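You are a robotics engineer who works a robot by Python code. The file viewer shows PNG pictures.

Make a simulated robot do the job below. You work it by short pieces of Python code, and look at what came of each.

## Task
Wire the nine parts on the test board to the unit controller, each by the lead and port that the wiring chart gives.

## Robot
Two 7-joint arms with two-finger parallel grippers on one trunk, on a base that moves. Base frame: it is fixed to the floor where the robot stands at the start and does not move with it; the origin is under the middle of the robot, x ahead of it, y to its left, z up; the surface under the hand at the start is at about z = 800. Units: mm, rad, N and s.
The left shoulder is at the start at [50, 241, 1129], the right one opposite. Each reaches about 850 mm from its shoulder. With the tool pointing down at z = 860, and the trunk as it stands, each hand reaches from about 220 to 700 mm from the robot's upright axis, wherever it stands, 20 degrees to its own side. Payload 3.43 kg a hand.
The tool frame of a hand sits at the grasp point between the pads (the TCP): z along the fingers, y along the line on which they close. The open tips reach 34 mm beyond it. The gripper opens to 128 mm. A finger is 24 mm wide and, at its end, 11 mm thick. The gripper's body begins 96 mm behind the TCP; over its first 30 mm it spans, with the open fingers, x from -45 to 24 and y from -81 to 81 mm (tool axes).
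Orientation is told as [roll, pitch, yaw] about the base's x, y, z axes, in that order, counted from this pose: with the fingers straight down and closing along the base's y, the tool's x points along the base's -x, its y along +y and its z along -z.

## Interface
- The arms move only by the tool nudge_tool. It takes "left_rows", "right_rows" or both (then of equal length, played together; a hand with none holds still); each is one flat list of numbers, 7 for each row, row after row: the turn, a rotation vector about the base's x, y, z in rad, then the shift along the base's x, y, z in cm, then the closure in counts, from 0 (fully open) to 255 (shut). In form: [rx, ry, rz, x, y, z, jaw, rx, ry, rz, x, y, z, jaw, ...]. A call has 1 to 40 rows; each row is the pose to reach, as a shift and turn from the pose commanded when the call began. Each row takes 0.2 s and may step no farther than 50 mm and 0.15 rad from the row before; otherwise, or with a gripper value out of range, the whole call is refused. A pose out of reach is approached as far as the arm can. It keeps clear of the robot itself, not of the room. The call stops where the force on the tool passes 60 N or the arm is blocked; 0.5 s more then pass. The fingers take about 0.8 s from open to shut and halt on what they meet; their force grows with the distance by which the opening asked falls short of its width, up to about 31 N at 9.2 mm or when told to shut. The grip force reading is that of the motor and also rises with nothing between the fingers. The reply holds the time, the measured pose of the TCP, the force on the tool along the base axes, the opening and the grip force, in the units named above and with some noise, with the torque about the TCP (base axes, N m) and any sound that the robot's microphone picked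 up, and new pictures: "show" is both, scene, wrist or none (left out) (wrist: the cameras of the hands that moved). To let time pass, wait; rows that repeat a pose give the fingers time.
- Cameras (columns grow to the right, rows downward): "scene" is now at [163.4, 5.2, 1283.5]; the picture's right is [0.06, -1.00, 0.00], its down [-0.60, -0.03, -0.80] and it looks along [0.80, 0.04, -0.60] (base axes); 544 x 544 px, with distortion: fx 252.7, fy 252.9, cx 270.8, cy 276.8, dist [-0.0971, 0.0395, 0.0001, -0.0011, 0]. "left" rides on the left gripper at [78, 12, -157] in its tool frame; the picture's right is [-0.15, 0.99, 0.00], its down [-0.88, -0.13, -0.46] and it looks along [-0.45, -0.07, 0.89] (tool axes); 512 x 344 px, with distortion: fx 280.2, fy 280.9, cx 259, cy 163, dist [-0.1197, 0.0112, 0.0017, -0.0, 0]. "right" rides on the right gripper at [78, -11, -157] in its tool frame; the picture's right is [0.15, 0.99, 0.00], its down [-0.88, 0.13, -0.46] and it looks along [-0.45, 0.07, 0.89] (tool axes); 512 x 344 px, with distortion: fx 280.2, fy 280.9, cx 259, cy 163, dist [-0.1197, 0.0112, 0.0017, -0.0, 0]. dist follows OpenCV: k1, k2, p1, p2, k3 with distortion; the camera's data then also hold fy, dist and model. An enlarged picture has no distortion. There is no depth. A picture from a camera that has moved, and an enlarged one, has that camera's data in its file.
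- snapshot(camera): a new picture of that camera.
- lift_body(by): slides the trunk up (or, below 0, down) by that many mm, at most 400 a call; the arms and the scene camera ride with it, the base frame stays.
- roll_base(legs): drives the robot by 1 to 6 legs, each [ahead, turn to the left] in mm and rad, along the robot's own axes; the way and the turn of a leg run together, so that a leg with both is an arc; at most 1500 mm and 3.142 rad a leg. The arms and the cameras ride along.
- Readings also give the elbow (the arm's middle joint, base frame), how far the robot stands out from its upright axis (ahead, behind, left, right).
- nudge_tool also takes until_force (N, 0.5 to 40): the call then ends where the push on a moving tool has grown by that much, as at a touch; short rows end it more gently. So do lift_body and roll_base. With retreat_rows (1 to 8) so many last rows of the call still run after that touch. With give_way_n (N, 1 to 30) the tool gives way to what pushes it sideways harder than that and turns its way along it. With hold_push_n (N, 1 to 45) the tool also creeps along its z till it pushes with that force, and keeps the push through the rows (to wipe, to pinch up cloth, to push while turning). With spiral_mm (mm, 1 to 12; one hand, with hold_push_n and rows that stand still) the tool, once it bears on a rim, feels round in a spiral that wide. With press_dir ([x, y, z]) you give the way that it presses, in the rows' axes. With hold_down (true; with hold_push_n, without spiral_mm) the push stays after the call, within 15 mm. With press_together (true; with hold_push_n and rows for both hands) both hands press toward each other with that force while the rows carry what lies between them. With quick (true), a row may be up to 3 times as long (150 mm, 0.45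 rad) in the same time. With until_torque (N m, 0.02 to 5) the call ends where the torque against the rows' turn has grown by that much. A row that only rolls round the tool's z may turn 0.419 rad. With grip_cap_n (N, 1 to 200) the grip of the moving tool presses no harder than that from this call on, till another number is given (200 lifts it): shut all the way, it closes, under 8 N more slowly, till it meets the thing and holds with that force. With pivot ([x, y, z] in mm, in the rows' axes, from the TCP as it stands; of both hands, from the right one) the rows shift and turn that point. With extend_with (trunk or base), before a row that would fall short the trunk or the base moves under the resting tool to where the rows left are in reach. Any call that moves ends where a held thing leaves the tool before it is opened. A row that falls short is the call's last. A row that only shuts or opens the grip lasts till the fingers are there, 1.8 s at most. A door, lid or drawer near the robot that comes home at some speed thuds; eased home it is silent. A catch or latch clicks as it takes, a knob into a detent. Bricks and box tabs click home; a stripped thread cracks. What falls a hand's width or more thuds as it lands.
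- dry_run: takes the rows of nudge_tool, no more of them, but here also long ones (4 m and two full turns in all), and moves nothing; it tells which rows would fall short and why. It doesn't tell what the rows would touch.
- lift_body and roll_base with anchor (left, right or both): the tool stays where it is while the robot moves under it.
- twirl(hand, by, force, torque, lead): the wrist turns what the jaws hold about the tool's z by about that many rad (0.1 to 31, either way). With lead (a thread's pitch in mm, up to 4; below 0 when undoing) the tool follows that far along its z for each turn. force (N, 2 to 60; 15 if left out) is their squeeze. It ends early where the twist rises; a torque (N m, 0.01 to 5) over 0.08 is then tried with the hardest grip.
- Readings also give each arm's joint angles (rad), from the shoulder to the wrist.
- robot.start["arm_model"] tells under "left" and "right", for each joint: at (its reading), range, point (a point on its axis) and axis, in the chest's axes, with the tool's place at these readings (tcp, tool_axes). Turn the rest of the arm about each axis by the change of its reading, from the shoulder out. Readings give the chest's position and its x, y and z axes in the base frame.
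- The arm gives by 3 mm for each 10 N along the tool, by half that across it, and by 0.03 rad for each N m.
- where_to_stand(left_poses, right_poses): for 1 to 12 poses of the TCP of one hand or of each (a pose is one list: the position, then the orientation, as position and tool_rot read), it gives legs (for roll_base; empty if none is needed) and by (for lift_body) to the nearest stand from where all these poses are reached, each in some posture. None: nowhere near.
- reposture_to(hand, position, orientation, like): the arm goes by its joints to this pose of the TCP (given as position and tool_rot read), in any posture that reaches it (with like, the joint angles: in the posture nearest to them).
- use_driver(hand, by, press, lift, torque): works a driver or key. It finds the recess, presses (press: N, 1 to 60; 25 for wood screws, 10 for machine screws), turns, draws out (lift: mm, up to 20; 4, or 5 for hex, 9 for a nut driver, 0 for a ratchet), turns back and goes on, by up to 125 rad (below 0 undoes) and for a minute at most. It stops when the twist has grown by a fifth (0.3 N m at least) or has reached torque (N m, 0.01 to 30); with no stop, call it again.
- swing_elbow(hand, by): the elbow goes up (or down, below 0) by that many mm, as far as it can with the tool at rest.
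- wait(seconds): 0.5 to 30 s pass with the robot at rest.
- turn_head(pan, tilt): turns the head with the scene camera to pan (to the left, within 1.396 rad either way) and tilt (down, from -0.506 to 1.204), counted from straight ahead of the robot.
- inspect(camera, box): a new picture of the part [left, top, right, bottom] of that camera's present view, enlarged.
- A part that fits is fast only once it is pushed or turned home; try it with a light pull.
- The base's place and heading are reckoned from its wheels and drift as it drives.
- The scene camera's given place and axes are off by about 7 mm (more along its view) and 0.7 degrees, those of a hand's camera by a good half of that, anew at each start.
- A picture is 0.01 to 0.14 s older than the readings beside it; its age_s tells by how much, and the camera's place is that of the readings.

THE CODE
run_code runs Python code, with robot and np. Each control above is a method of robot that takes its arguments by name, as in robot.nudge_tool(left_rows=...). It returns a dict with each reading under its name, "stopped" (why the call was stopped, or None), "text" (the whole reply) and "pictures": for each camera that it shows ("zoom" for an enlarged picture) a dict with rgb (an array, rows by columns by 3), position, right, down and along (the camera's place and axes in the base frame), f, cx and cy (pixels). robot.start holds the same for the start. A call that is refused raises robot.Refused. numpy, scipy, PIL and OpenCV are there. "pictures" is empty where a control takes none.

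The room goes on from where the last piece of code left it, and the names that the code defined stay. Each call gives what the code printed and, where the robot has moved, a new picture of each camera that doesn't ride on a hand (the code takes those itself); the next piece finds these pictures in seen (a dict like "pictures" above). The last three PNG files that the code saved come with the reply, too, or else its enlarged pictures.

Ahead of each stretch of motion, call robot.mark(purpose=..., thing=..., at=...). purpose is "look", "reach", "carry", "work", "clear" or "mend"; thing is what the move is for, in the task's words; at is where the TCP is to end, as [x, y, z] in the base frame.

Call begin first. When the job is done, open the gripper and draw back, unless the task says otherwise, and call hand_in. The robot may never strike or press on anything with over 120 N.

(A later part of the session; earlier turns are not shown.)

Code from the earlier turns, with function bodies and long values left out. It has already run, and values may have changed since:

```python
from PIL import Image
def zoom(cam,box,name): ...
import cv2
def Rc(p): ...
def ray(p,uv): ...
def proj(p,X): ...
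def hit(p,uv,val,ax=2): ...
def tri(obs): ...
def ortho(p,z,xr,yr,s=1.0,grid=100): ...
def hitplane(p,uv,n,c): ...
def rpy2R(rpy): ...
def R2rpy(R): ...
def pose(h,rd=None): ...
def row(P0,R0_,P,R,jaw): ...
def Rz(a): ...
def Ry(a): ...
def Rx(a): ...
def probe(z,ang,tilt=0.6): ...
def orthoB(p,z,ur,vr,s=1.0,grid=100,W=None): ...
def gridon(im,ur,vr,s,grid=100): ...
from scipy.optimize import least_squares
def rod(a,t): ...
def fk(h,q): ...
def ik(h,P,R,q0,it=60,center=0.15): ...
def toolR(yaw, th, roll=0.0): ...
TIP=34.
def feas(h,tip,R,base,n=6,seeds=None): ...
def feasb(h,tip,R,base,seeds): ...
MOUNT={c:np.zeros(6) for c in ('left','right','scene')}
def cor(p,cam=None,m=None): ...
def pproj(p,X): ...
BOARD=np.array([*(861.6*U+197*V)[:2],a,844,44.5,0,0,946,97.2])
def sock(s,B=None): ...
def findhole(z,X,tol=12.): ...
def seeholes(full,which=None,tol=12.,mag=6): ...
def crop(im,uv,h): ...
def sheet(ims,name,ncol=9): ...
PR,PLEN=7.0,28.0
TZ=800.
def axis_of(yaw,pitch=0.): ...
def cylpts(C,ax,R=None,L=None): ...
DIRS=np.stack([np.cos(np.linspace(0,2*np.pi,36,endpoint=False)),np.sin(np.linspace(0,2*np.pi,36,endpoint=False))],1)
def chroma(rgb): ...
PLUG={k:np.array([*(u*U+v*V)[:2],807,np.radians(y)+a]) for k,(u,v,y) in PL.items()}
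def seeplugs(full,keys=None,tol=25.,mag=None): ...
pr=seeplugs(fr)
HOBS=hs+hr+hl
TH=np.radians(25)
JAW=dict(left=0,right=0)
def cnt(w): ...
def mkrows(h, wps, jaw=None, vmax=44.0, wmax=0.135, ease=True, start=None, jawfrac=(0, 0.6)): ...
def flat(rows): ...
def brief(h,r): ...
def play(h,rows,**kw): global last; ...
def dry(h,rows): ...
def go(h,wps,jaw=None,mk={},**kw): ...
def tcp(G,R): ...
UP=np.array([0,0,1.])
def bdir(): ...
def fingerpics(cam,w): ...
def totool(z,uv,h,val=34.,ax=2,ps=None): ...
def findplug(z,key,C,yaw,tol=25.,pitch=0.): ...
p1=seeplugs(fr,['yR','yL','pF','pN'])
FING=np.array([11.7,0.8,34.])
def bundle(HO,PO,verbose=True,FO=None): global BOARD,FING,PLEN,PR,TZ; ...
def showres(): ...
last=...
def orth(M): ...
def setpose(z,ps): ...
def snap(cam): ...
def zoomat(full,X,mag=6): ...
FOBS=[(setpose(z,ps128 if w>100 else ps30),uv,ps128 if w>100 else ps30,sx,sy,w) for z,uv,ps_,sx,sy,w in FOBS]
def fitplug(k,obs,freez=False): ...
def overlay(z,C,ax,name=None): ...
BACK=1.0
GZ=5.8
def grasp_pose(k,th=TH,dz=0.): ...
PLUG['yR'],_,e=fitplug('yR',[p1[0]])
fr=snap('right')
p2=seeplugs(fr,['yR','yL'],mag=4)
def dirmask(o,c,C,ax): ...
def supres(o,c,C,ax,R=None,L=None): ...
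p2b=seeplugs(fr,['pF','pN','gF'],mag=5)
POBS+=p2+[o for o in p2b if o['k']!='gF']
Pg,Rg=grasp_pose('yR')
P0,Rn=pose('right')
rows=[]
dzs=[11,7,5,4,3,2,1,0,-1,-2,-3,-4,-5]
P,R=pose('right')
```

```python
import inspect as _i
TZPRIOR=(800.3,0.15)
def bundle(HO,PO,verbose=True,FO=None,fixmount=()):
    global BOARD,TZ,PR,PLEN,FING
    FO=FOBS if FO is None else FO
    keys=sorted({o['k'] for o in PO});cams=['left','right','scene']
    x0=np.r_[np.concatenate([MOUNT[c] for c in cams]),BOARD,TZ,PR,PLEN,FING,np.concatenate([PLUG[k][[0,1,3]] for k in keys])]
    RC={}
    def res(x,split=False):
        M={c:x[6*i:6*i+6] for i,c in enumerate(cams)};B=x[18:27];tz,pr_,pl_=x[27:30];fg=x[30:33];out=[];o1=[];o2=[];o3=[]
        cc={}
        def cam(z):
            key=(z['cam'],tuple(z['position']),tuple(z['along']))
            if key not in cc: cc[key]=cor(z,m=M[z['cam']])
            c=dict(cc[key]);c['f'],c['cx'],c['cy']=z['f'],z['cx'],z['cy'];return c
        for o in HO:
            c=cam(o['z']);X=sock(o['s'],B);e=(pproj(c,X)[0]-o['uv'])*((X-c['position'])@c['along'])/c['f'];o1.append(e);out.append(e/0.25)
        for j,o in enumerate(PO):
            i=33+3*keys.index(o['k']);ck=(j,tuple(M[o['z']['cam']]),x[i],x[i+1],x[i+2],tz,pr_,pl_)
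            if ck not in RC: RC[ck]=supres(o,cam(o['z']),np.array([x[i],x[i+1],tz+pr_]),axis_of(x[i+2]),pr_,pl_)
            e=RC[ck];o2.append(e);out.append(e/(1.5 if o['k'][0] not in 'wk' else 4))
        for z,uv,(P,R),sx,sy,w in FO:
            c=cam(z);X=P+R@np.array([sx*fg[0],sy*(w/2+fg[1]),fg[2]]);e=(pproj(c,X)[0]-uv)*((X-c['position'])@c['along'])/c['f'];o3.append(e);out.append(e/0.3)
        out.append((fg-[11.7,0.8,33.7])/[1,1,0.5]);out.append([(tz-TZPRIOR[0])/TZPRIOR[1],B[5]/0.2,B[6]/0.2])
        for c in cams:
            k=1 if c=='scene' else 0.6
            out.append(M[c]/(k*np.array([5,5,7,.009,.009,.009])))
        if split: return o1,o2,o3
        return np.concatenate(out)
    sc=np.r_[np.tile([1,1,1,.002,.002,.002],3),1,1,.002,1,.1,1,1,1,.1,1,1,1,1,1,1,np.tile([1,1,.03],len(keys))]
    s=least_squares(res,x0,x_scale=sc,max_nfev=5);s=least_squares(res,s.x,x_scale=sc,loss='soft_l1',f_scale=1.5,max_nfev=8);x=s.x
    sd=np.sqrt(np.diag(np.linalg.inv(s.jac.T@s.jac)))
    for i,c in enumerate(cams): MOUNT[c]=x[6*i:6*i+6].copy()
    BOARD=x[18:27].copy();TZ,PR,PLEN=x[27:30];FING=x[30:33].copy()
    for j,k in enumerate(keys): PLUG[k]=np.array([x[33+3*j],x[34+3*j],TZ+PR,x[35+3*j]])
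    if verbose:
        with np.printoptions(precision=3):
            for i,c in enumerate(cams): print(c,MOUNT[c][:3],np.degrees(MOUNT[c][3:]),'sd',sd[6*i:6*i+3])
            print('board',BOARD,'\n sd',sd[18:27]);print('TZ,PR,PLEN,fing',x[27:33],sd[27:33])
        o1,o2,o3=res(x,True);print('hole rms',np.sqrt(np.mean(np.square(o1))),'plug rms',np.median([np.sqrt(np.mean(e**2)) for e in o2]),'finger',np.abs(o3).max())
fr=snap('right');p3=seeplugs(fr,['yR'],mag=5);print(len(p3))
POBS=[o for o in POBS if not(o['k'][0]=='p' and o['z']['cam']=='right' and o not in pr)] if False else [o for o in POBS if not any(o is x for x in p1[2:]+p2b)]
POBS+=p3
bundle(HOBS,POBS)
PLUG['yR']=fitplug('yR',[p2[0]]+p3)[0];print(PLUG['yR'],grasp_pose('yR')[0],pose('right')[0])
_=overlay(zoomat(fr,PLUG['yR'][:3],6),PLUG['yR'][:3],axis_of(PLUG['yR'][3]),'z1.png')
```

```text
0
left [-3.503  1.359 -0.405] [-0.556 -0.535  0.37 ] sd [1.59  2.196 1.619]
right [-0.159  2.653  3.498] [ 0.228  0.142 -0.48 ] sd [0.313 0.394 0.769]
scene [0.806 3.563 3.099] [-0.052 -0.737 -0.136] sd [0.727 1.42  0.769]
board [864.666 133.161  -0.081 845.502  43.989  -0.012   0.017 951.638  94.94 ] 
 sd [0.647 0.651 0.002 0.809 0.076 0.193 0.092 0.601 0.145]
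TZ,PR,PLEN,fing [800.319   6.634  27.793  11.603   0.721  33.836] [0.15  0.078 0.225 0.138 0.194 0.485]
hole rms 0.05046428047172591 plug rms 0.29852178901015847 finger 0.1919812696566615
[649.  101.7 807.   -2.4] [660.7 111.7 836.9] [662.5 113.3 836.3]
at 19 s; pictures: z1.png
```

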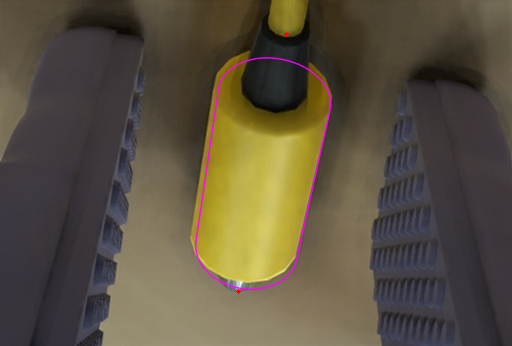

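```python
P0,Rn=pose('right');ax=axis_of(PLUG['yR'][3]);Pg,Rg=grasp_pose('yR');Pg=Pg-0.9*ax
rows=[row(P0,Rn,Pg,Rg,cnt(22)),row(P0,Rn,Pg,Rg,255),row(P0,Rn,Pg,Rg,255)]
r=play('right',rows)
def heldpic(h,mag=5):
    full=snap(h);P,R=pose(h);return zoomat(full,P+R@np.array([-3,0,34]),mag)
zh=heldpic('right');Image.fromarray(zh['rgb']).resize((1024,688),Image.BICUBIC).save('z1.png')
fs=snap('scene');Image.fromarray(zoomat(fs,PLUG['yR'][:3],6)['rgb']).save('z2.png')
```

```text
t 20.3 stopped None right [660.9, 112.3, 835.2] [0.007, -0.44, -2.435] F [-0.3, 0.4, 0.8] w 12.6 gf 31.3 q [1.63, 0.58, -2.17, 1.44, -1.23, 1.42, 0.44] elb [627.5, -56.2, 1204.2] zc 1199.6
  >> right joints allow a turn about the tool's z of: [2.618, -3.491]
at 20 s; pictures: scene, z1.png, z2.png
```

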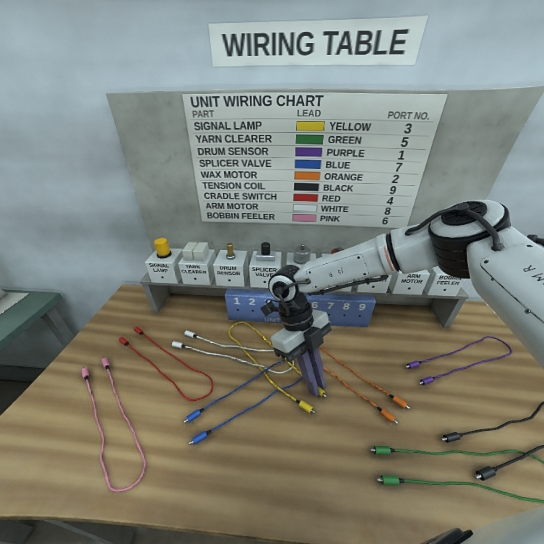

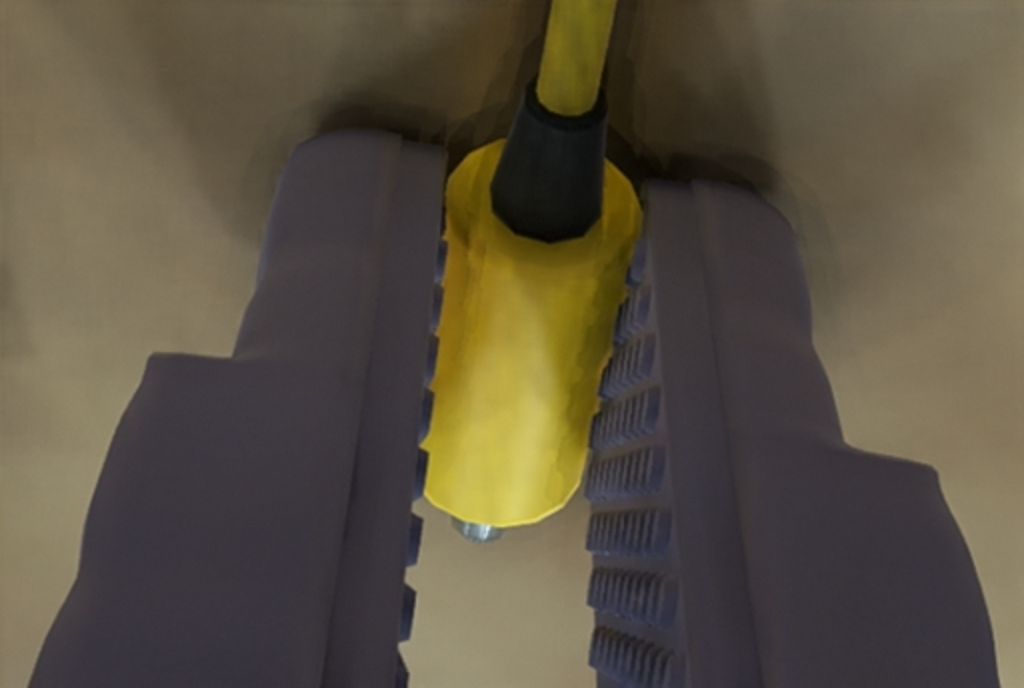

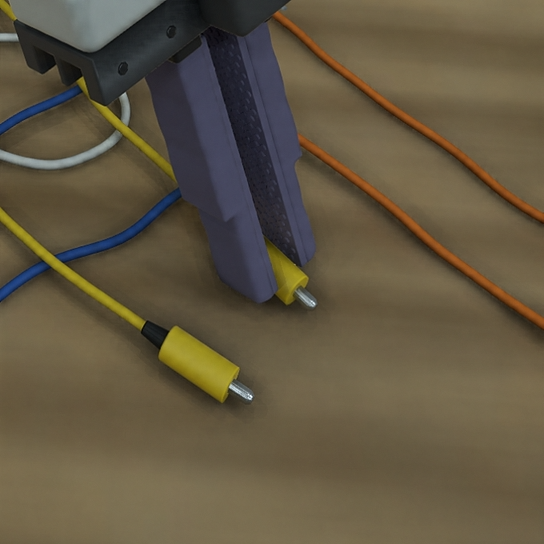

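```python
PR,PLEN,PIN=7.0,28.0,8.5;TZ=800.
def rimfit(z,F,ax,up,rng_=(-6,6),lat=(-1.5,1.5)):
    # F: centre of the body's front face; slide it along ax (and sideways) till the top rim lies on the strongest colour edge
    c=cor(z);side=np.cross(up,ax);im=cv2.GaussianBlur(np.log(z['rgb'].astype(np.float32)+10),(0,0),1.0)
    view=F-c['position'];e=-(view-(view@ax)*ax);e/=np.linalg.norm(e);e2=np.cross(e,ax)
    an=np.radians(np.r_[np.arange(-55,-14,3),np.arange(-12,13,6),np.arange(16,56,3)]);best=(-1,)
    ring=PR*0.985*(np.outer(np.cos(an),e)+np.outer(np.sin(an),e2))
    sm=lambda uv:cv2.remap(im,uv[None,:,0].astype(np.float32),uv[None,:,1].astype(np.float32),cv2.INTER_LINEAR)[0]
    for s in np.arange(rng_[0],rng_[1],0.1):
        for l in np.arange(lat[0],lat[1]+1e-6,0.25):
            X=F+s*ax+l*side+ring;d=sm(pproj(c,X+0.35*ax))-sm(pproj(c,X-0.35*ax));sc=np.linalg.norm(np.median(d,0))+0.5*np.linalg.norm(d.mean(0))
            if sc>best[0]: best=(sc,s,l)
    return best
HELD={}
def seat(h,name='z1.png'):
    z=heldpic(h);P,R=pose(h);yv=R[:,1];ax=np.cross(yv,UP);ax/=np.linalg.norm(ax)
    G=P+TIP*R[:,2];F=G+14.5*ax;F=F+(TZ+PR-F[2])*UP
    sc,s,l=rimfit(z,F,ax,UP);F=F+s*ax
    axt=R.T@ax;axt[1]=0;axt/=np.linalg.norm(axt);Ft=R.T@(F-P);Ft[1]=0
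    HELD[h]=dict(F=Ft,ax=axt,ref=z,l=l)
    print('front face %.1f mm ahead of tip centre, lateral %.2f, score %.2f, axis %.1f above tip centre'%(14.5+s,l,sc,TZ+PR-G[2]))
    im=overlay(z,P+R@Ft-PLEN/2*(R@axt),R@axt);Image.fromarray(im).save(name);return im
def heldworld(h,ps=None):
    P,R=ps or pose(h);return P+R@HELD[h]['F'],R@HELD[h]['ax']
def plugpose(h,F,roll=0.,yaw=None):
    axt=HELD[h]['ax'];th=np.arctan2(axt[2],-axt[0]);R=toolR(BOARD[2] if yaw is None else yaw,th,roll)
    return np.array(F,float)-R@HELD[h]['F'],R
_=seat('right')
ub,vb=bdir();P0,Rn=pose('right');F0,ax0=heldworld('right');y0=np.arctan2(ax0[1],ax0[0])
tgt=sock(3)-(PIN+25)*ub
wps=[plugpose('right',F0+35*UP,0,y0+0.1),plugpose('right',F0+65*UP+60*ub+55*vb,0,y0+1.2),plugpose('right',tgt-35*ub+12*UP-15*vb,0,BOARD[2]-0.25),plugpose('right',tgt)]
rows=mkrows('right',wps);print(len(rows),dry('right',rows))
robot.mark(purpose='carry',thing='yellow lead, plug to port 3',at=[float(x) for x in plugpose('right',sock(3))[0]])
r=play('right',rows)
fr=snap('right');Image.fromarray(fr['rgb']).resize((1024,688),Image.BICUBIC).save('r.png')
F,ax=heldworld('right');zh=zoomat(fr,F+5*ax,4);Image.fromarray(overlay(zh,F-14*ax,ax)).resize((1024,688),Image.BICUBIC).save('z2.png')
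h1=seeholes(fr,tol=6);print([(o['s'],round(o['d'],1),round(o['r'],2)) for o in h1])
```

```text
front face 13.3 mm ahead of tip centre, lateral -0.25, score 0.65, axis 2.6 above tip centre
19 every row is in reach
t 24.5 stopped None right [810.2, 226.2, 875.1] [-0.003, -0.441, -0.079] F [0.3, -1.2, 0.2] w 12.7 gf 31.1 q [1.72, 0.46, -2.17, 1.47, -1.86, 1.04, -1.48] elb [628.7, -17.6, 1232.7] zc 1198.1
  >> right joints allow a turn about the tool's z of: [4.712, -1.571]
[(1, np.float64(1.5), np.float64(3.32)), (3, np.float64(1.4), np.float64(3.25)), (4, np.float64(1.5), np.float64(3.26)), (5, np.float64(1.7), np.float64(3.3)), (6, np.float64(1.8), np.float64(3.31)), (7, np.float64(2.1), np.float64(3.29)), (8, np.float64(2.4), np.float64(3.3))]
at 25 s; pictures: scene, z1.png, r.png, z2.png
```

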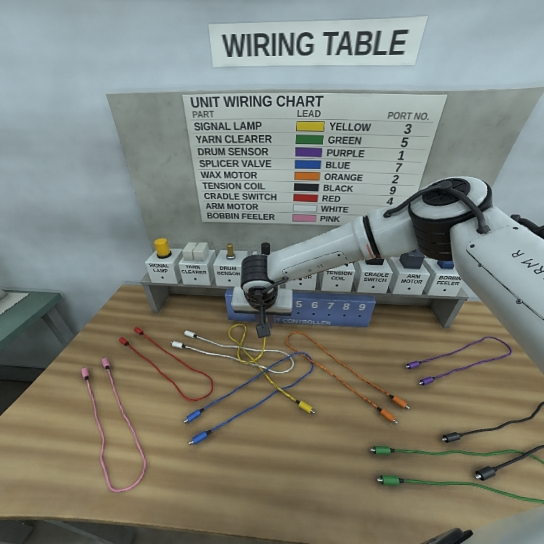

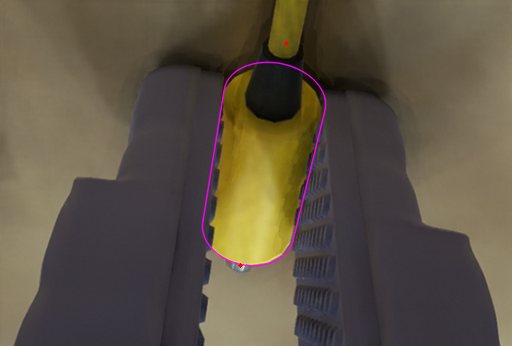

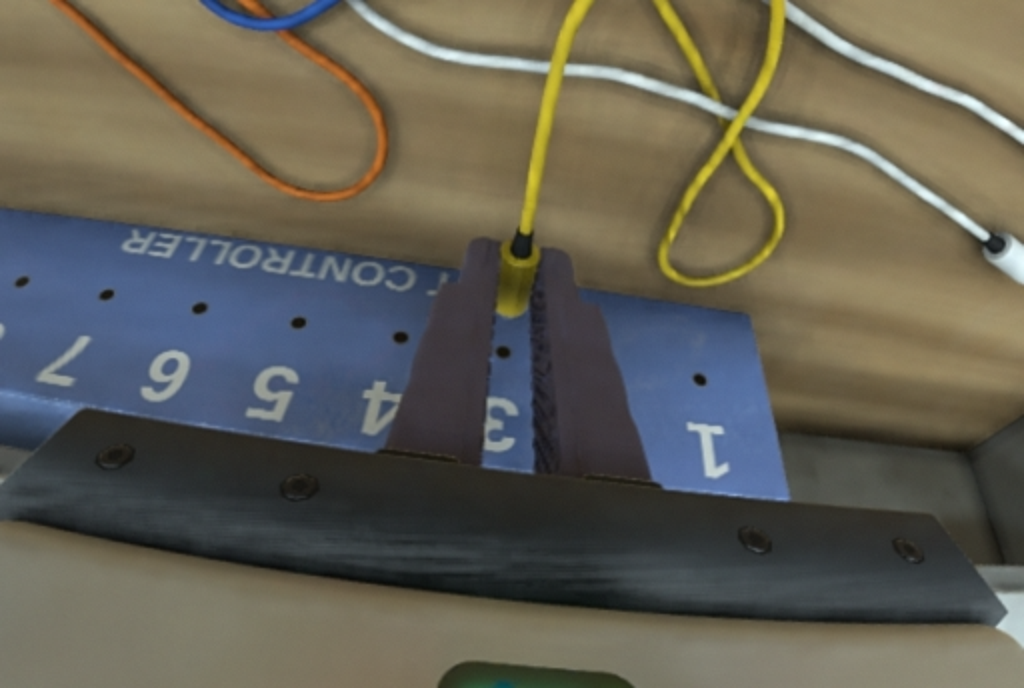

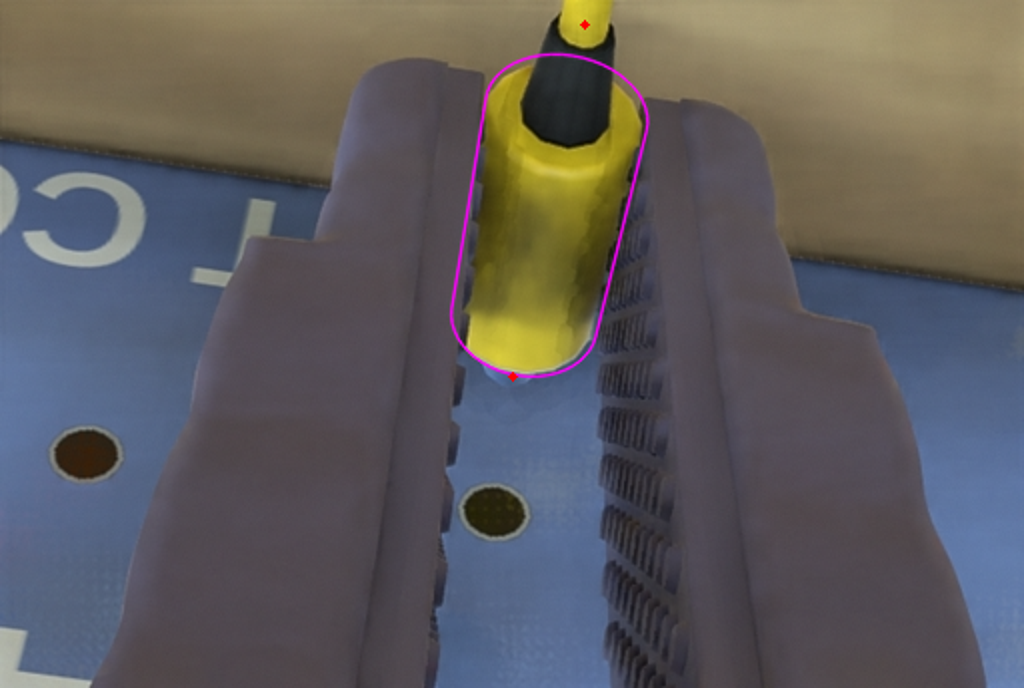

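```python
HOBS+=h1;TZPRIOR=(800.0,0.4)
bundle(HOBS,POBS);PR,PLEN,TZ=7.0,28.0,800.
def localsock(obs,s,verbose=True):
    X0=sock(s);cs=[cor(o['z']) for o in obs]
    def mv(x,X): return X0+Rz(x[3])@(X-X0)+x[:3]
    def f(x):
        out=[]
        for o,c in zip(obs,cs):
            X=mv(x,sock(o['s']));w=1/(0.1+0.001*np.linalg.norm(X-X0));out.append(w*(pproj(c,X)[0]-o['uv'])*((X-c['position'])@c['along'])/c['f'])
        out.append(x/[3,3,1.0,0.01]);return np.concatenate(out)
    s_=least_squares(f,np.zeros(4),x_scale=[1,1,1,.005],loss='soft_l1');x=s_.x;ub,vb=bdir()
    if verbose: print('socket shift u,v,z %.2f %.2f %.2f yaw %.4f  n=%d rms %.2f'%(x[:3]@ub,x[:3]@vb,x[2],x[3],len(obs),np.sqrt(np.mean(s_.fun[:-4]**2))))
    return X0+x[:3],BOARD[2]+x[3]
X,yw=localsock(h1,3);print(X)
```

```text
left [-3.502  0.825 -2.09 ] [-0.481 -0.417  0.171] sd [1.55  2.045 1.408]
right [-0.606  2.625  2.735] [ 0.221  0.294 -0.703] sd [0.16  0.315 0.518]
scene [1.703 3.073 2.739] [-0.061 -0.955 -0.28 ] sd [0.579 1.202 0.668]
board [865.259 134.718  -0.076 845.701  44.015  -0.026  -0.004 951.924  94.995] 
 sd [0.339 0.207 0.001 0.446 0.04  0.191 0.091 0.445 0.089]
TZ,PR,PLEN,fing [800.632   6.648  27.813  11.694   0.887  33.893] [0.432 0.078 0.224 0.154 0.167 0.481]
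hole rms 0.060841858203150606 plug rms 0.3012249687443991 finger 0.3883326626530619
socket shift u,v,z -0.10 0.01 0.07 yaw 0.0006  n=7 rms 0.29
[871.9 222.5 845.8]
at 25 s; pictures: none, as the robot has not moved
```

```python
def gap(h,X,yw):
    F,ax=heldworld(h);u=axis_of(yw);v=np.cross(UP,u);d=F-X
    print('front face rel. socket: along %.2f side %.2f up %.2f | axis yaw %.3f pitch %.3f'%(d@u,d@v,d[2],np.arctan2(ax@v,ax@u),ax[2]));return np.array([d@u,d@v,d[2]])
def feed(h,X,yw,ds,roll=0.,off=np.zeros(3),**kw):
    P0,Rn=pose(h);u=axis_of(yw);rows=[row(P0,Rn,*plugpose(h,X+off+d*u,roll,yw),JAW[h]) for d in ds]
    r=play(h,rows,**kw);gap(h,X,yw);return r
gap('right',X,yw)
r=feed('right',X,yw,[-25,-17,-13,-12])
fr=snap('right');F,ax=heldworld('right');zh=zoomat(fr,F+5*ax,6);Image.fromarray(overlay(zh,F-14*ax,ax)).resize((1024,688),Image.BICUBIC).save('z2.png')
h2=seeholes(fr,tol=6);X,yw=localsock(h2,3);gap('right',X,yw)
```

```text
front face rel. socket: along -33.97 side -1.19 up 1.15 | axis yaw -0.005 pitch 0.001
t 25.5 stopped None right [832.3, 224.6, 875.2] [-0.003, -0.44, -0.071] F [-1.0, -0.4, 0.0] w 12.7 gf 30.5 q [1.71, 0.44, -2.18, 1.37, -1.82, 1.01, -1.56] elb [624.2, -11.4, 1229.8] zc 1200.8
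  >> right joints allow a turn about the tool's z of: [4.712, -1.396]
front face rel. socket: along -11.84 side -0.89 up 1.22 | axis yaw 0.003 pitch -0.000
socket shift u,v,z -0.14 -0.92 1.00 yaw 0.0008  n=5 rms 0.31
front face rel. socket: along -11.79 side 0.04 up 0.30 | axis yaw 0.003 pitch -0.000
at 26 s; pictures: scene, z2.png
```

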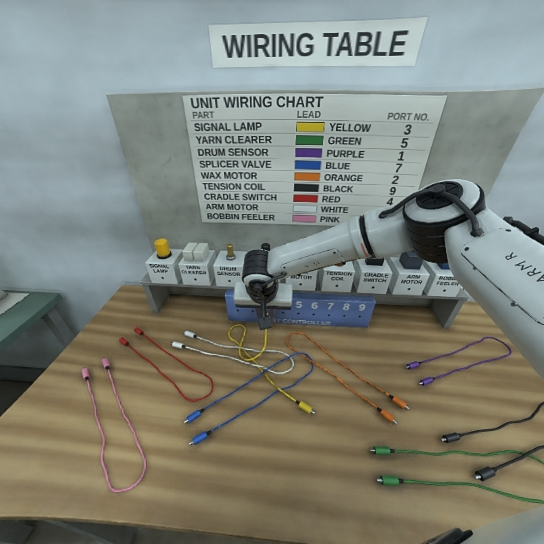

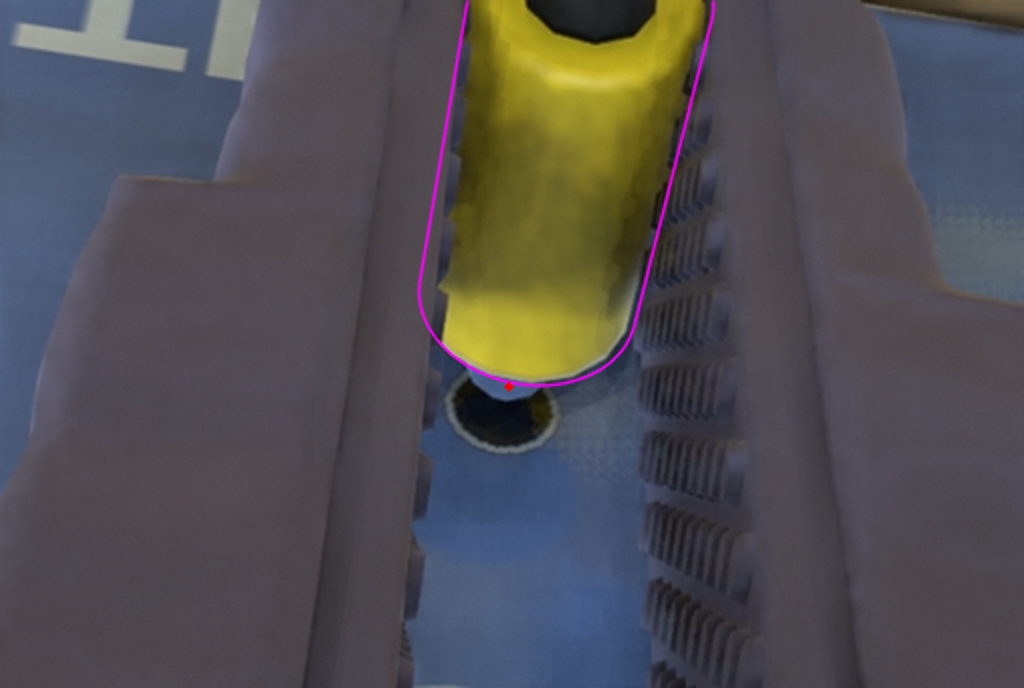

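```python
robot.mark(purpose='work',thing='yellow lead, press plug into port 3',at=[float(x) for x in plugpose('right',X,0,yw)[0]])
r=feed('right',X,yw,list(np.arange(-10.5,6.1,1.5)),until_force=15)
def closeup(h,name='z2.png',mag=6):
    fr=snap(h);F,ax=heldworld(h);zh=zoomat(fr,F-3*ax,mag);Image.fromarray(overlay(zh,F-14*ax,ax)).resize((1024,688),Image.BICUBIC).save(name);return fr
fr=closeup('right');h3=seeholes(fr,tol=6);X2,yw2=localsock(h3,3);gap('right',X2,yw2);print(r['right_torque'])
```

```text
t 28.2 stopped None right [842.7, 224.8, 874.7] [0.0, -0.429, -0.079] F [-12.6, -0.9, 4.4] w 12.6 gf 30.8 q [1.69, 0.43, -2.17, 1.31, -1.78, 1.0, -1.63] elb [629.4, -9.5, 1224.5] zc 1200.6
  >> right joints allow a turn about the tool's z of: [4.712, -1.396]
  >> heard: snap
front face rel. socket: along -1.75 side 0.92 up -0.50 | axis yaw -0.003 pitch -0.011
socket shift u,v,z -1.09 -0.27 -0.52 yaw 0.0001  n=6 rms 0.23
front face rel. socket: along -0.80 side 0.27 up 1.01 | axis yaw -0.003 pitch -0.011
[-0.11, 0.2, -0.08]
at 28 s; pictures: scene, z2.png
```

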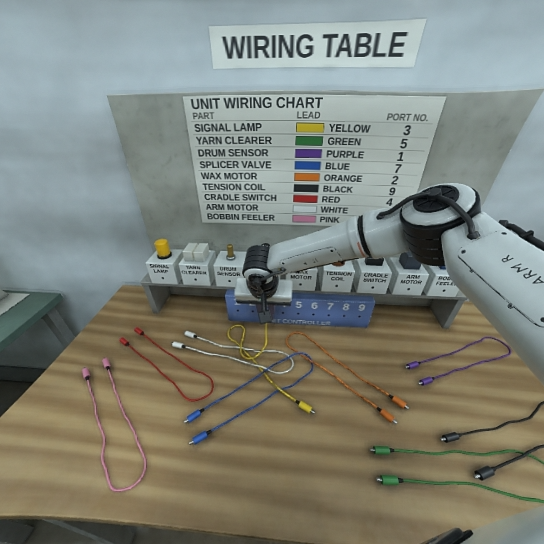

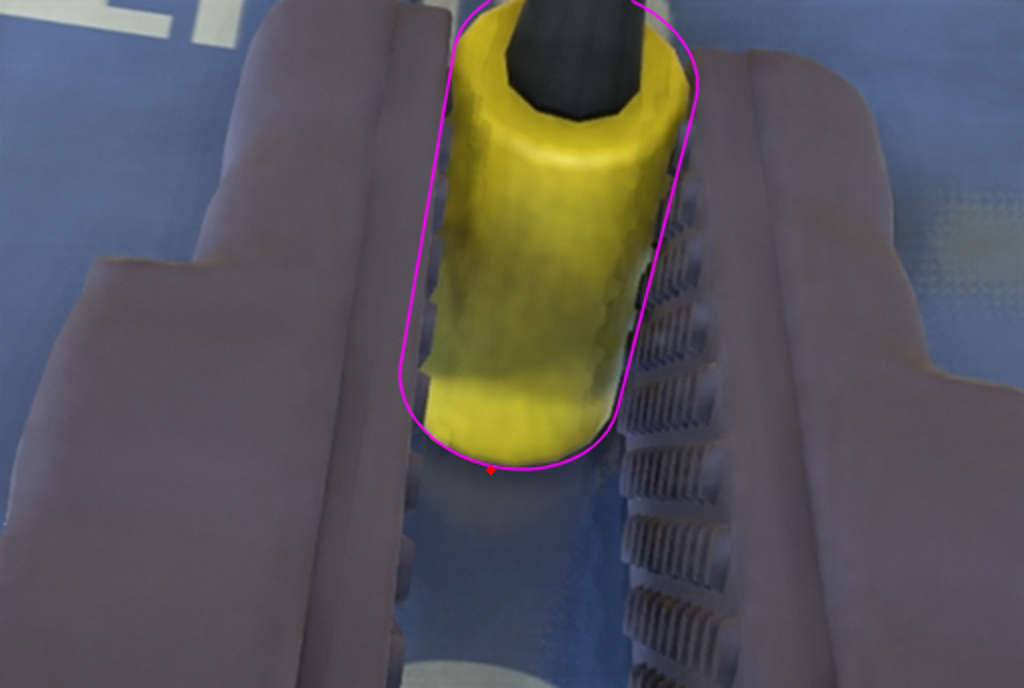

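```python
def shift(h,ds,jaws=None,**kw):
    rows=[[0,0,0,*(np.array(d,float)/10),JAW[h] if jaws is None else jaws[i]] for i,d in enumerate(ds)]
    return play(h,rows,**kw)
u=axis_of(yw)
r=shift('right',[-5*u,-9*u,-9*u,-9*u]);print(r.get('right_mean force'))
fr=closeup('right');h3=seeholes(fr,tol=6);X2,yw2=localsock(h3,3);gap('right',X2,yw2)
```

```text
t 29.0 stopped None right [842.2, 224.7, 874.2] [0.004, -0.447, -0.08] F [3.4, -0.4, 0.2] w 12.6 gf 31.3 q [1.7, 0.44, -2.18, 1.34, -1.82, 1.0, -1.59] elb [630.6, -12.7, 1226.4] zc 1200.0
  >> right joints allow a turn about the tool's z of: [4.712, -1.396]
[2.29, -0.1, 0.63]
socket shift u,v,z -1.01 -0.23 -0.46 yaw 0.0007  n=6 rms 0.28
front face rel. socket: along -0.86 side 0.21 up 0.96 | axis yaw -0.003 pitch 0.007
at 29 s; pictures: scene, z2.png
```

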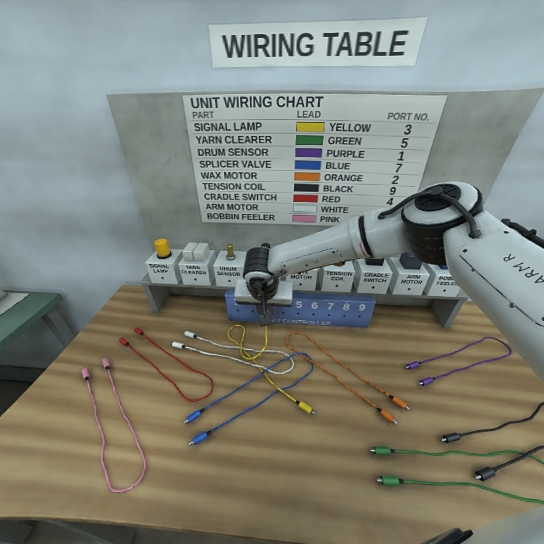

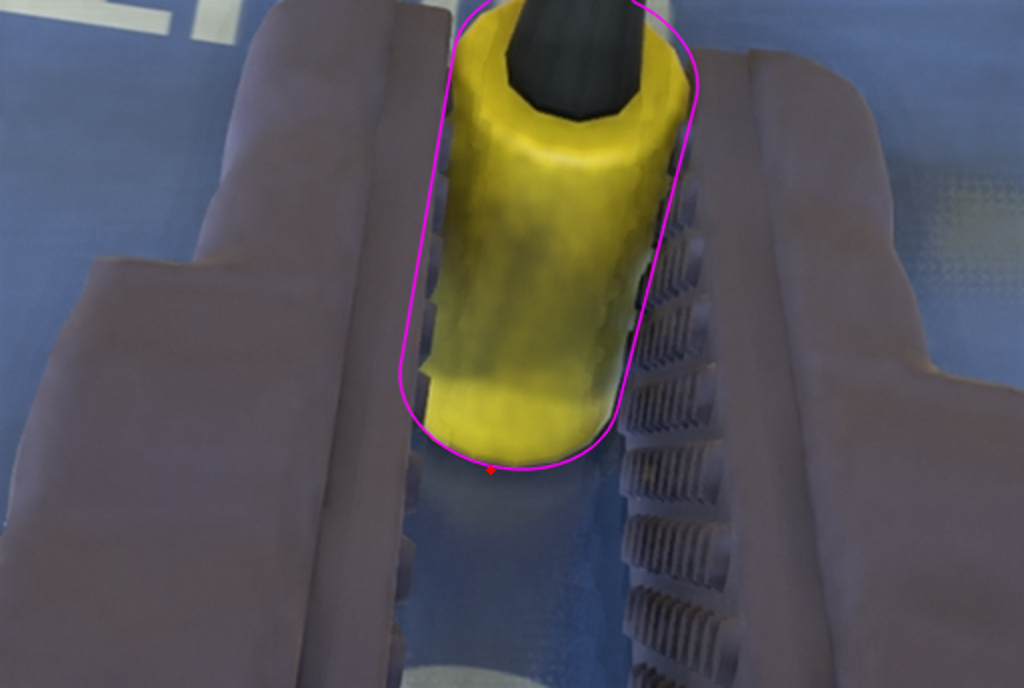

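```python
GZ=5.1;OPEN=cnt(28)
def edgefit(z,C,yaw,span=5.,yspan=0.16,pitch=0.):
    c=cor(z);sc=z['f']/((C-c['position'])@c['along'])
    lg=cv2.GaussianBlur(np.log(z['rgb'].astype(np.float32)+10),(0,0),max(0.8,0.15*sc))
    m=lg.mean(2,keepdims=True);im=np.concatenate([lg-m,0.35*m],2).astype(np.float32)
    sm=lambda uv:cv2.remap(im,uv[None,:,0].astype(np.float32),uv[None,:,1].astype(np.float32),cv2.INTER_LINEAR,borderMode=cv2.BORDER_REPLICATE)[0]
    def score(x,dl):
        ax=axis_of(yaw+x[2],pitch);Cc=C+x[0]*axis_of(yaw)+x[1]*axis_of(yaw+np.pi/2)
        view=Cc-c['position'];e=-(view-(view@ax)*ax);e/=np.linalg.norm(e);e2=np.cross(e,ax)
        t=np.linspace(-12,12,13)[:,None];an=np.radians(np.arange(-70,71,10));sg=1 if view@ax>0 else -1
        rad=np.outer(np.cos(an),e)+np.outer(np.sin(an),e2);R_=PR*0.985
        P=np.vstack([Cc+t*ax+R_*e2,Cc+t*ax-R_*e2,Cc+sg*14*ax+R_*rad])
        N=np.vstack([np.tile(e2,(13,1)),np.tile(-e2,(13,1)),sg*ax*np.cos(an)[:,None]*1.4+np.outer(np.sin(an),e2)])
        d=sm(pproj(c,P-dl*N))-sm(pproj(c,P+dl*N))
        return sum(np.sqrt(np.linalg.norm(d[s].mean(0))) for s in (slice(0,13),slice(13,26),slice(26,None)))
    best=max(((score((s,l,y),0.9),s,l,y) for s in np.arange(-span,span+.1,1) for l in np.arange(-span,span+.1,1) for y in np.arange(-yspan,yspan+.01,0.08)))
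    x=np.array(best[1:])
    for st,dl in ((0.5,0.6),(0.25,0.4),(0.1,0.35)):
        for _ in range(8):
            cands=[x]+[x+sg*np.eye(3)[i]*st*(0.06 if i==2 else 1) for i in range(3) for sg in (1,-1)]
            v=[score(q,dl) for q in cands];j=int(np.argmax(v))
            if j==0: break
            x=cands[j]
    return C+x[0]*axis_of(yaw)+x[1]*axis_of(yaw+np.pi/2),yaw+x[2],x,max(v)
def lookplug(h,k,span=5.,mag=4,name='z1.png',yspan=0.16):
    full=snap(h);C=PLUG[k][:3].copy();C[2]=TZ+PR;z=zoomat(full,C,mag)
    C2,yaw,x,sc=edgefit(z,C,PLUG[k][3],span,yspan);PLUG[k]=np.r_[C2,yaw]
    print(k,'moved along %.1f side %.1f yaw %.3f score %.2f'%(*x,sc),C2,round(np.degrees(yaw),1))
    im=overlay(z,C2,axis_of(yaw));f=full['rgb'].copy()
    Image.fromarray(np.hstack([f,im])).save(name);return full
def sceneplug(k,tol=25,fs=None):
    fs=fs or snap('scene');o=seeplugs(fs,[k],tol)
    if not o: print(k,'not found');return None
    old=PLUG[k].copy();PLUG[k]=fitplug(k,o)[0];print(k,'scene',PLUG[k][:3],round(np.degrees(PLUG[k][3]),1),'moved',np.linalg.norm(PLUG[k][:3]-old[:3]).round(1));return o[0]
def release(h,back=12,up=38):
    # rows that open the fingers and a first waypoint clear of the plug
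    P,R=pose(h);F,ax=heldworld(h);e=-(R[:,2]-(R[:,2]@ax)*ax);e/=np.linalg.norm(e)
    return (P+up*e-back*ax,R)
def leave(h,wps,check=True,**mk):
    j=JAW[h];JAW[h]=OPEN
    rows=[[0,0,0,*(0.15*heldworld(h)[1]),OPEN],[0,0,0,*(0.15*heldworld(h)[1]),OPEN]]+mkrows(h,[release(h)]+wps,**mk);JAW[h]=j
    t=dry(h,rows);print(len(rows),t);return rows,('would fall short' not in t)
DONE=[('yellow',3)]
Pg,Rg=grasp_pose('oF');Ph,_=grasp_pose('oF',dz=25);P0,Rn=pose('right');ub,vb=bdir()
ym=(BOARD[2]+PLUG['oF'][3])/2
wps=[(P0+[0,0,62]-75*ub-60*vb,toolR(BOARD[2]-0.55,TH)),(Ph+[0,0,45]+25*ub+40*vb,toolR(PLUG['oF'][3]+0.35,TH)),(Ph,Rg)]
rows,ok=leave('right',wps)
if ok:
    robot.mark(purpose='clear',thing='yellow lead, plug in port 3',at=[float(x) for x in release('right')[0]])
    robot.mark(purpose='reach',thing='orange lead, first plug',at=[float(x) for x in Pg])
    r=play('right',rows);lookplug('right','oF')
    fs=snap('scene');Image.fromarray(zoomat(fs,sock(3)-60*ub,3.5)['rgb']).save('z2.png')
```

```text
21 every row is in reach
t 33.7 stopped None right [625.9, -68.2, 862.0] [-0.001, -0.43, -2.33] F [0.0, 0.8, -0.6] w 27.6 gf 0.1 q [1.73, 1.19, -2.17, 1.87, -1.53, 1.54, 0.25] elb [551.3, -224.3, 1204.7] zc 1197.2
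  >> right joints allow a turn about the tool's z of: [2.793, -3.142]
oF moved along 1.8 side 0.0 yaw -0.015 score 2.08 [615.5 -77.6 807. ] -134.3
Traceback (most recent call last):
  File "code39", line 52, in <module>
    r=play('right',rows);lookplug('right','oF')
                         ~~~~~~~~^^^^^^^^^^^^^^
  File "code39", line 31, in lookplug
    Image.fromarray(np.hstack([f,im])).save(name);return full
                    ~~~~~~~~~^^^^^^^^
ValueError: all the input array dimensions except for the concatenation axis must match exactly, but along dimension 0, the array at index 0 has size 344 and the array at index 1 has size 346
at 34 s; pictures: scene, 281_zoom.png
```

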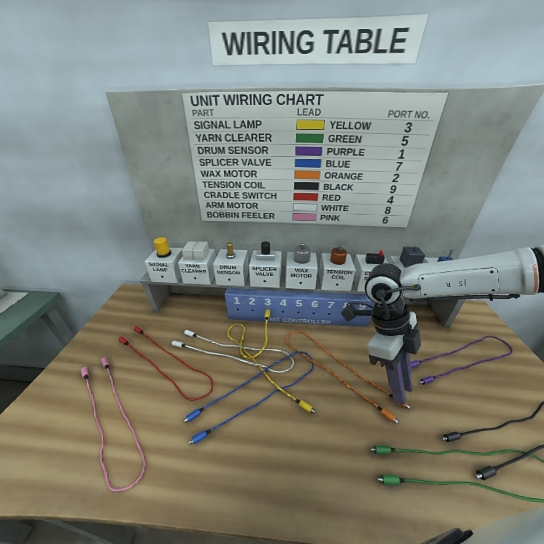

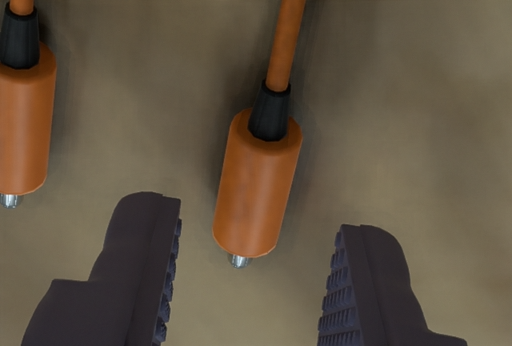

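```python
def lookplug(h,k,span=5.,mag=4,name='z1.png',yspan=0.16):
    full=snap(h);C=PLUG[k][:3].copy();C[2]=TZ+PR;z=zoomat(full,C,mag)
    C2,yaw,x,sc=edgefit(z,C,PLUG[k][3],span,yspan);PLUG[k]=np.r_[C2,yaw]
    print(k,'moved along %.1f side %.1f yaw %.3f score %.2f'%(*x,sc),C2,round(np.degrees(yaw),1))
    sheet([full['rgb'],overlay(z,C2,axis_of(yaw))],name);return full
_=lookplug('right','oF')
fs=snap('scene');Image.fromarray(zoomat(fs,sock(3)-60*ub,4.5)['rgb']).save('z2.png')
```

```text
oF moved along 0.0 side 0.0 yaw 0.000 score 2.09 [615.5 -77.6 807. ] -134.3
at 34 s; pictures: z1.png, z2.png
```

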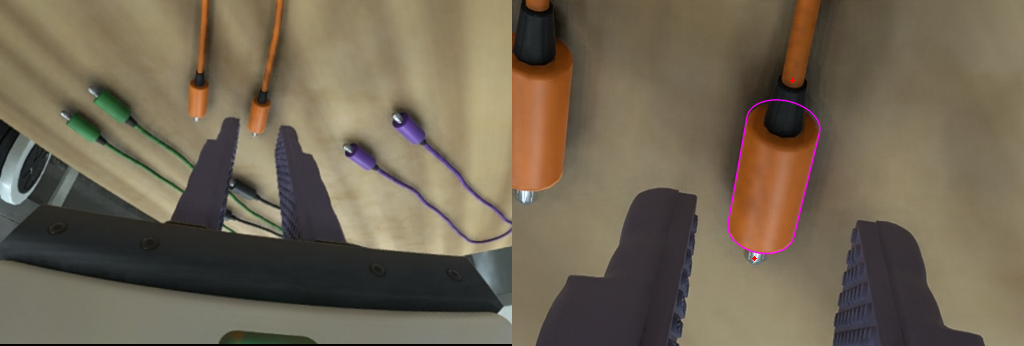

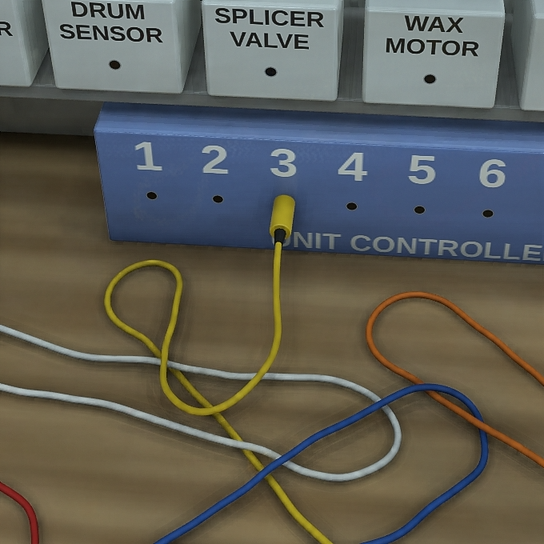

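```python
def grab(h,k,th=TH):
    P0,Rn=pose(h);Pg,Rg=grasp_pose(k,th);d=P0[2]-Pg[2];j=JAW[h]
    rows=[row(P0,Rn,Pg+f*d*UP,Rg,j) for f in (0.6,0.22,0.04)]+[row(P0,Rn,Pg,Rg,cnt(24)),row(P0,Rn,Pg,Rg,255),row(P0,Rn,Pg,Rg,255)]
    r=play(h,rows);return r
def seat(h,name='z1.png',hgt=None):
    z=heldpic(h);P,R=pose(h);yv=R[:,1];ax=np.cross(yv,UP);ax/=np.linalg.norm(ax)
    G=P+TIP*R[:,2];th=np.arcsin(R[:,2]@ax);hr_=TZ+PR-G[2];hmax=PR-12.3*np.sin(th)
    hg=hgt if hgt is not None else min(hmax,0.5*(hr_+min(hr_,hmax)) if hr_>hmax else hr_)
    F=G+14.5*ax+hg*UP
    sc,s,l=rimfit(z,F,ax,UP);F=F+s*ax
    axt=R.T@ax;axt[1]=0;axt/=np.linalg.norm(axt);Ft=R.T@(F-P);Ft[1]=0
    HELD[h]=dict(F=Ft,ax=axt,ref=z,l=l)
    print('front face %.1f mm ahead of tip centre, lateral %.2f, score %.2f, axis %.1f above tip centre (reading %.1f)'%(14.5+s,l,sc,hg,hr_))
    im=overlay(z,P+R@Ft-PLEN/2*(R@axt),R@axt);HELD[h]['im']=im
    return 11.5<14.5+s<19 and 11<last[h+'_grip_width']<14.5
def atsocket(h,s,name='z1.png',tol=6):
    fr=snap(h);obs=seeholes(fr,tol=tol);print([(o['s'],round(float(o['d']),1)) for o in obs])
    X,yw=localsock(obs,s);g=gap(h,X,yw);F,ax=heldworld(h);P,R=pose(h);z=heldpic(h)
    up=-(R[:,2]-(R[:,2]@ax)*ax);up/=np.linalg.norm(up);sc,sl,l=rimfit(z,F,ax,up,(-4,4));print('slip of rim: along %.1f side %.2f score %.2f'%(sl,l-HELD[h]['l'],sc))
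    z2=zoomat(fr,F,5);im=overlay(z2,F-14*ax,ax);q=pproj(cor(z2),X)[0];cv2.drawMarker(im,(int(round(q[0])),int(round(q[1]))),(0,255,0),0,8)
    sheet([HELD[h]['im'],overlay(z,F-14*ax,ax),fr['rgb'],im],name,2)
    return X,yw,obs,sl
r=grab('right','oF');ok=seat('right')
if ok:
    ub,vb=bdir();F0,ax0=heldworld('right');y0=np.arctan2(ax0[1],ax0[0]);tgt=sock(2)-(PIN+12)*ub
    wps=[plugpose('right',F0+40*UP+5*vb,0,y0+0.1),plugpose('right',F0+90*UP+50*ub+170*vb,0,y0+1.1),plugpose('right',tgt-65*ub+40*UP-12*vb,0,BOARD[2]-0.25),plugpose('right',tgt-22*ub+4*UP),plugpose('right',tgt)]
    robot.mark(purpose='carry',thing='orange lead, plug to port 2',at=[float(x) for x in plugpose('right',sock(2))[0]])
    r=go('right',wps)
    X,yw,obs,sl=atsocket('right',2)
else: Image.fromarray(HELD['right']['im']).save('z1.png')
```

```text
t 35.7 stopped None right [626.3, -63.2, 836.2] [0.0, -0.43, -2.339] F [0.0, 0.9, 2.3] w 12.1 gf 31.0 q [1.66, 1.15, -2.17, 1.83, -1.55, 1.48, 0.26] elb [557.9, -218.3, 1195.3] zc 1197.2
  >> right joints allow a turn about the tool's z of: [2.618, -3.142]
front face 16.8 mm ahead of tip centre, lateral -0.50, score 0.41, axis 1.7 above tip centre (reading 1.7)
t 40.0 stopped None right [823.3, 269.9, 871.9] [0.002, -0.434, -0.08] F [0.3, 0.4, -0.5] w 12.3 gf 31.5 q [1.6, 0.35, -2.01, 1.26, -1.88, 1.12, -1.58] elb [626.3, 15.6, 1199.7] zc 1201.2
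  >> right joints allow a turn about the tool's z of: [5.061, -1.396]
[(2, 0.8), (4, 1.0), (5, 0.9), (6, 0.9)]
socket shift u,v,z -0.78 -0.57 -0.23 yaw 0.0013  n=4 rms 0.15
front face rel. socket: along -20.28 side 0.11 up -2.64 | axis yaw -0.004 pitch 0.004
slip of rim: along 0.1 side 0.50 score 0.84
at 40 s; pictures: scene, z1.png
```

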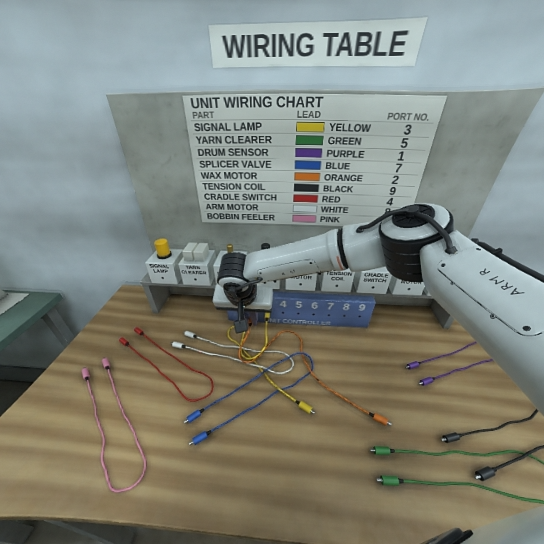

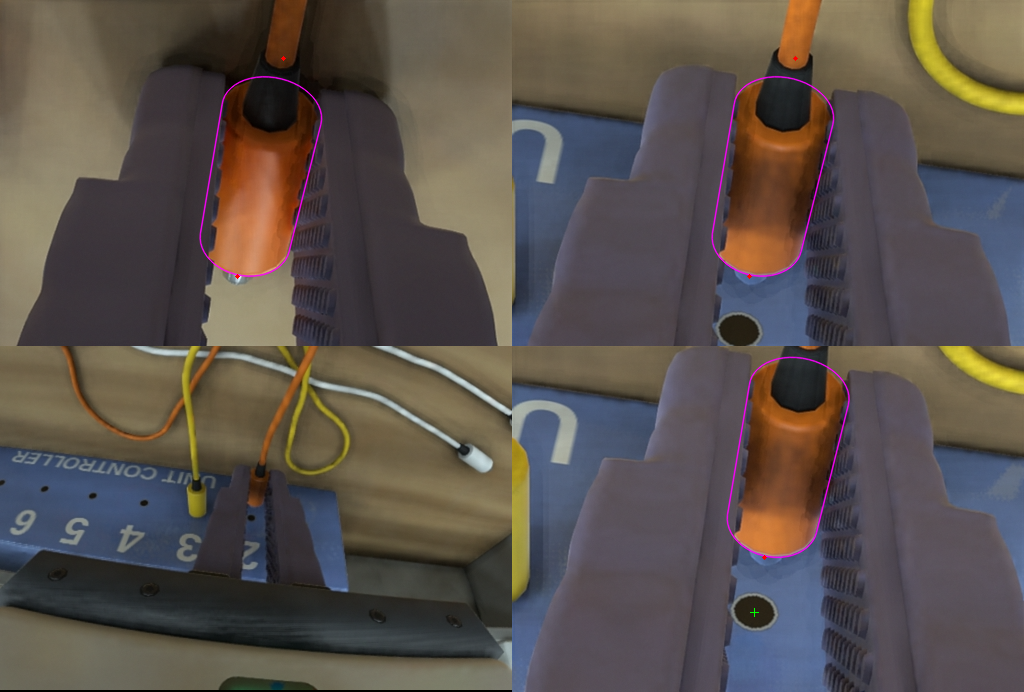

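```python
LOG={'left':[],'right':[]};CUM={h:pose(h)[0].copy() for h in ('left','right')}
_play=play
def play(h,rows,**kw):
    r=_play(h,rows,**kw)
    if r['stopped']: CUM[h]=pose(h)[0].copy();LOG[h].append(None)
    else:
        CUM[h]=CUM[h]+np.array(rows[-1][3:6])*10;e=pose(h)[0]-CUM[h];LOG[h].append((e,np.array(r[h+'_force'])));print('   measured - summed command',e)
    return r
def near(h,s,X,yw,roll=0.,d=-12.):
    g=gap(h,X,yw);r=feed(h,X,yw,[(g[0]+d)/2-1,d-0.7,d,d],roll,AIM[h])
    return atsocket(h,s)
AIM=dict(right=np.array([0,0,0.3]),left=np.array([0,0,0.3]))
X,yw,obs,sl=near('right',2,X,yw)
```

```text
front face rel. socket: along -20.28 side 0.11 up -2.64 | axis yaw -0.004 pitch 0.004
t 40.9 stopped None right [832.7, 267.5, 877.1] [0.002, -0.434, -0.075] F [-0.1, -0.5, -0.1] w 12.3 gf 30.8 q [1.6, 0.35, -2.0, 1.23, -1.87, 1.12, -1.62] elb [628.7, 16.8, 1198.8] zc 1201.2
  >> right joints allow a turn about the tool's z of: [5.061, -1.396]
   measured - summed command [ 1.  -1.6  2.1]
front face rel. socket: along -10.72 side -1.43 up 2.56 | axis yaw 0.001 pitch 0.004
[(4, 2.4), (5, 2.6), (6, 2.7)]
socket shift u,v,z 0.34 -2.25 0.56 yaw -0.0017  n=3 rms 0.07
front face rel. socket: along -11.84 side 0.22 up 1.76 | axis yaw 0.004 pitch 0.004
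slip of rim: along 0.1 side 0.50 score 1.17
at 41 s; pictures: scene, z1.png
```

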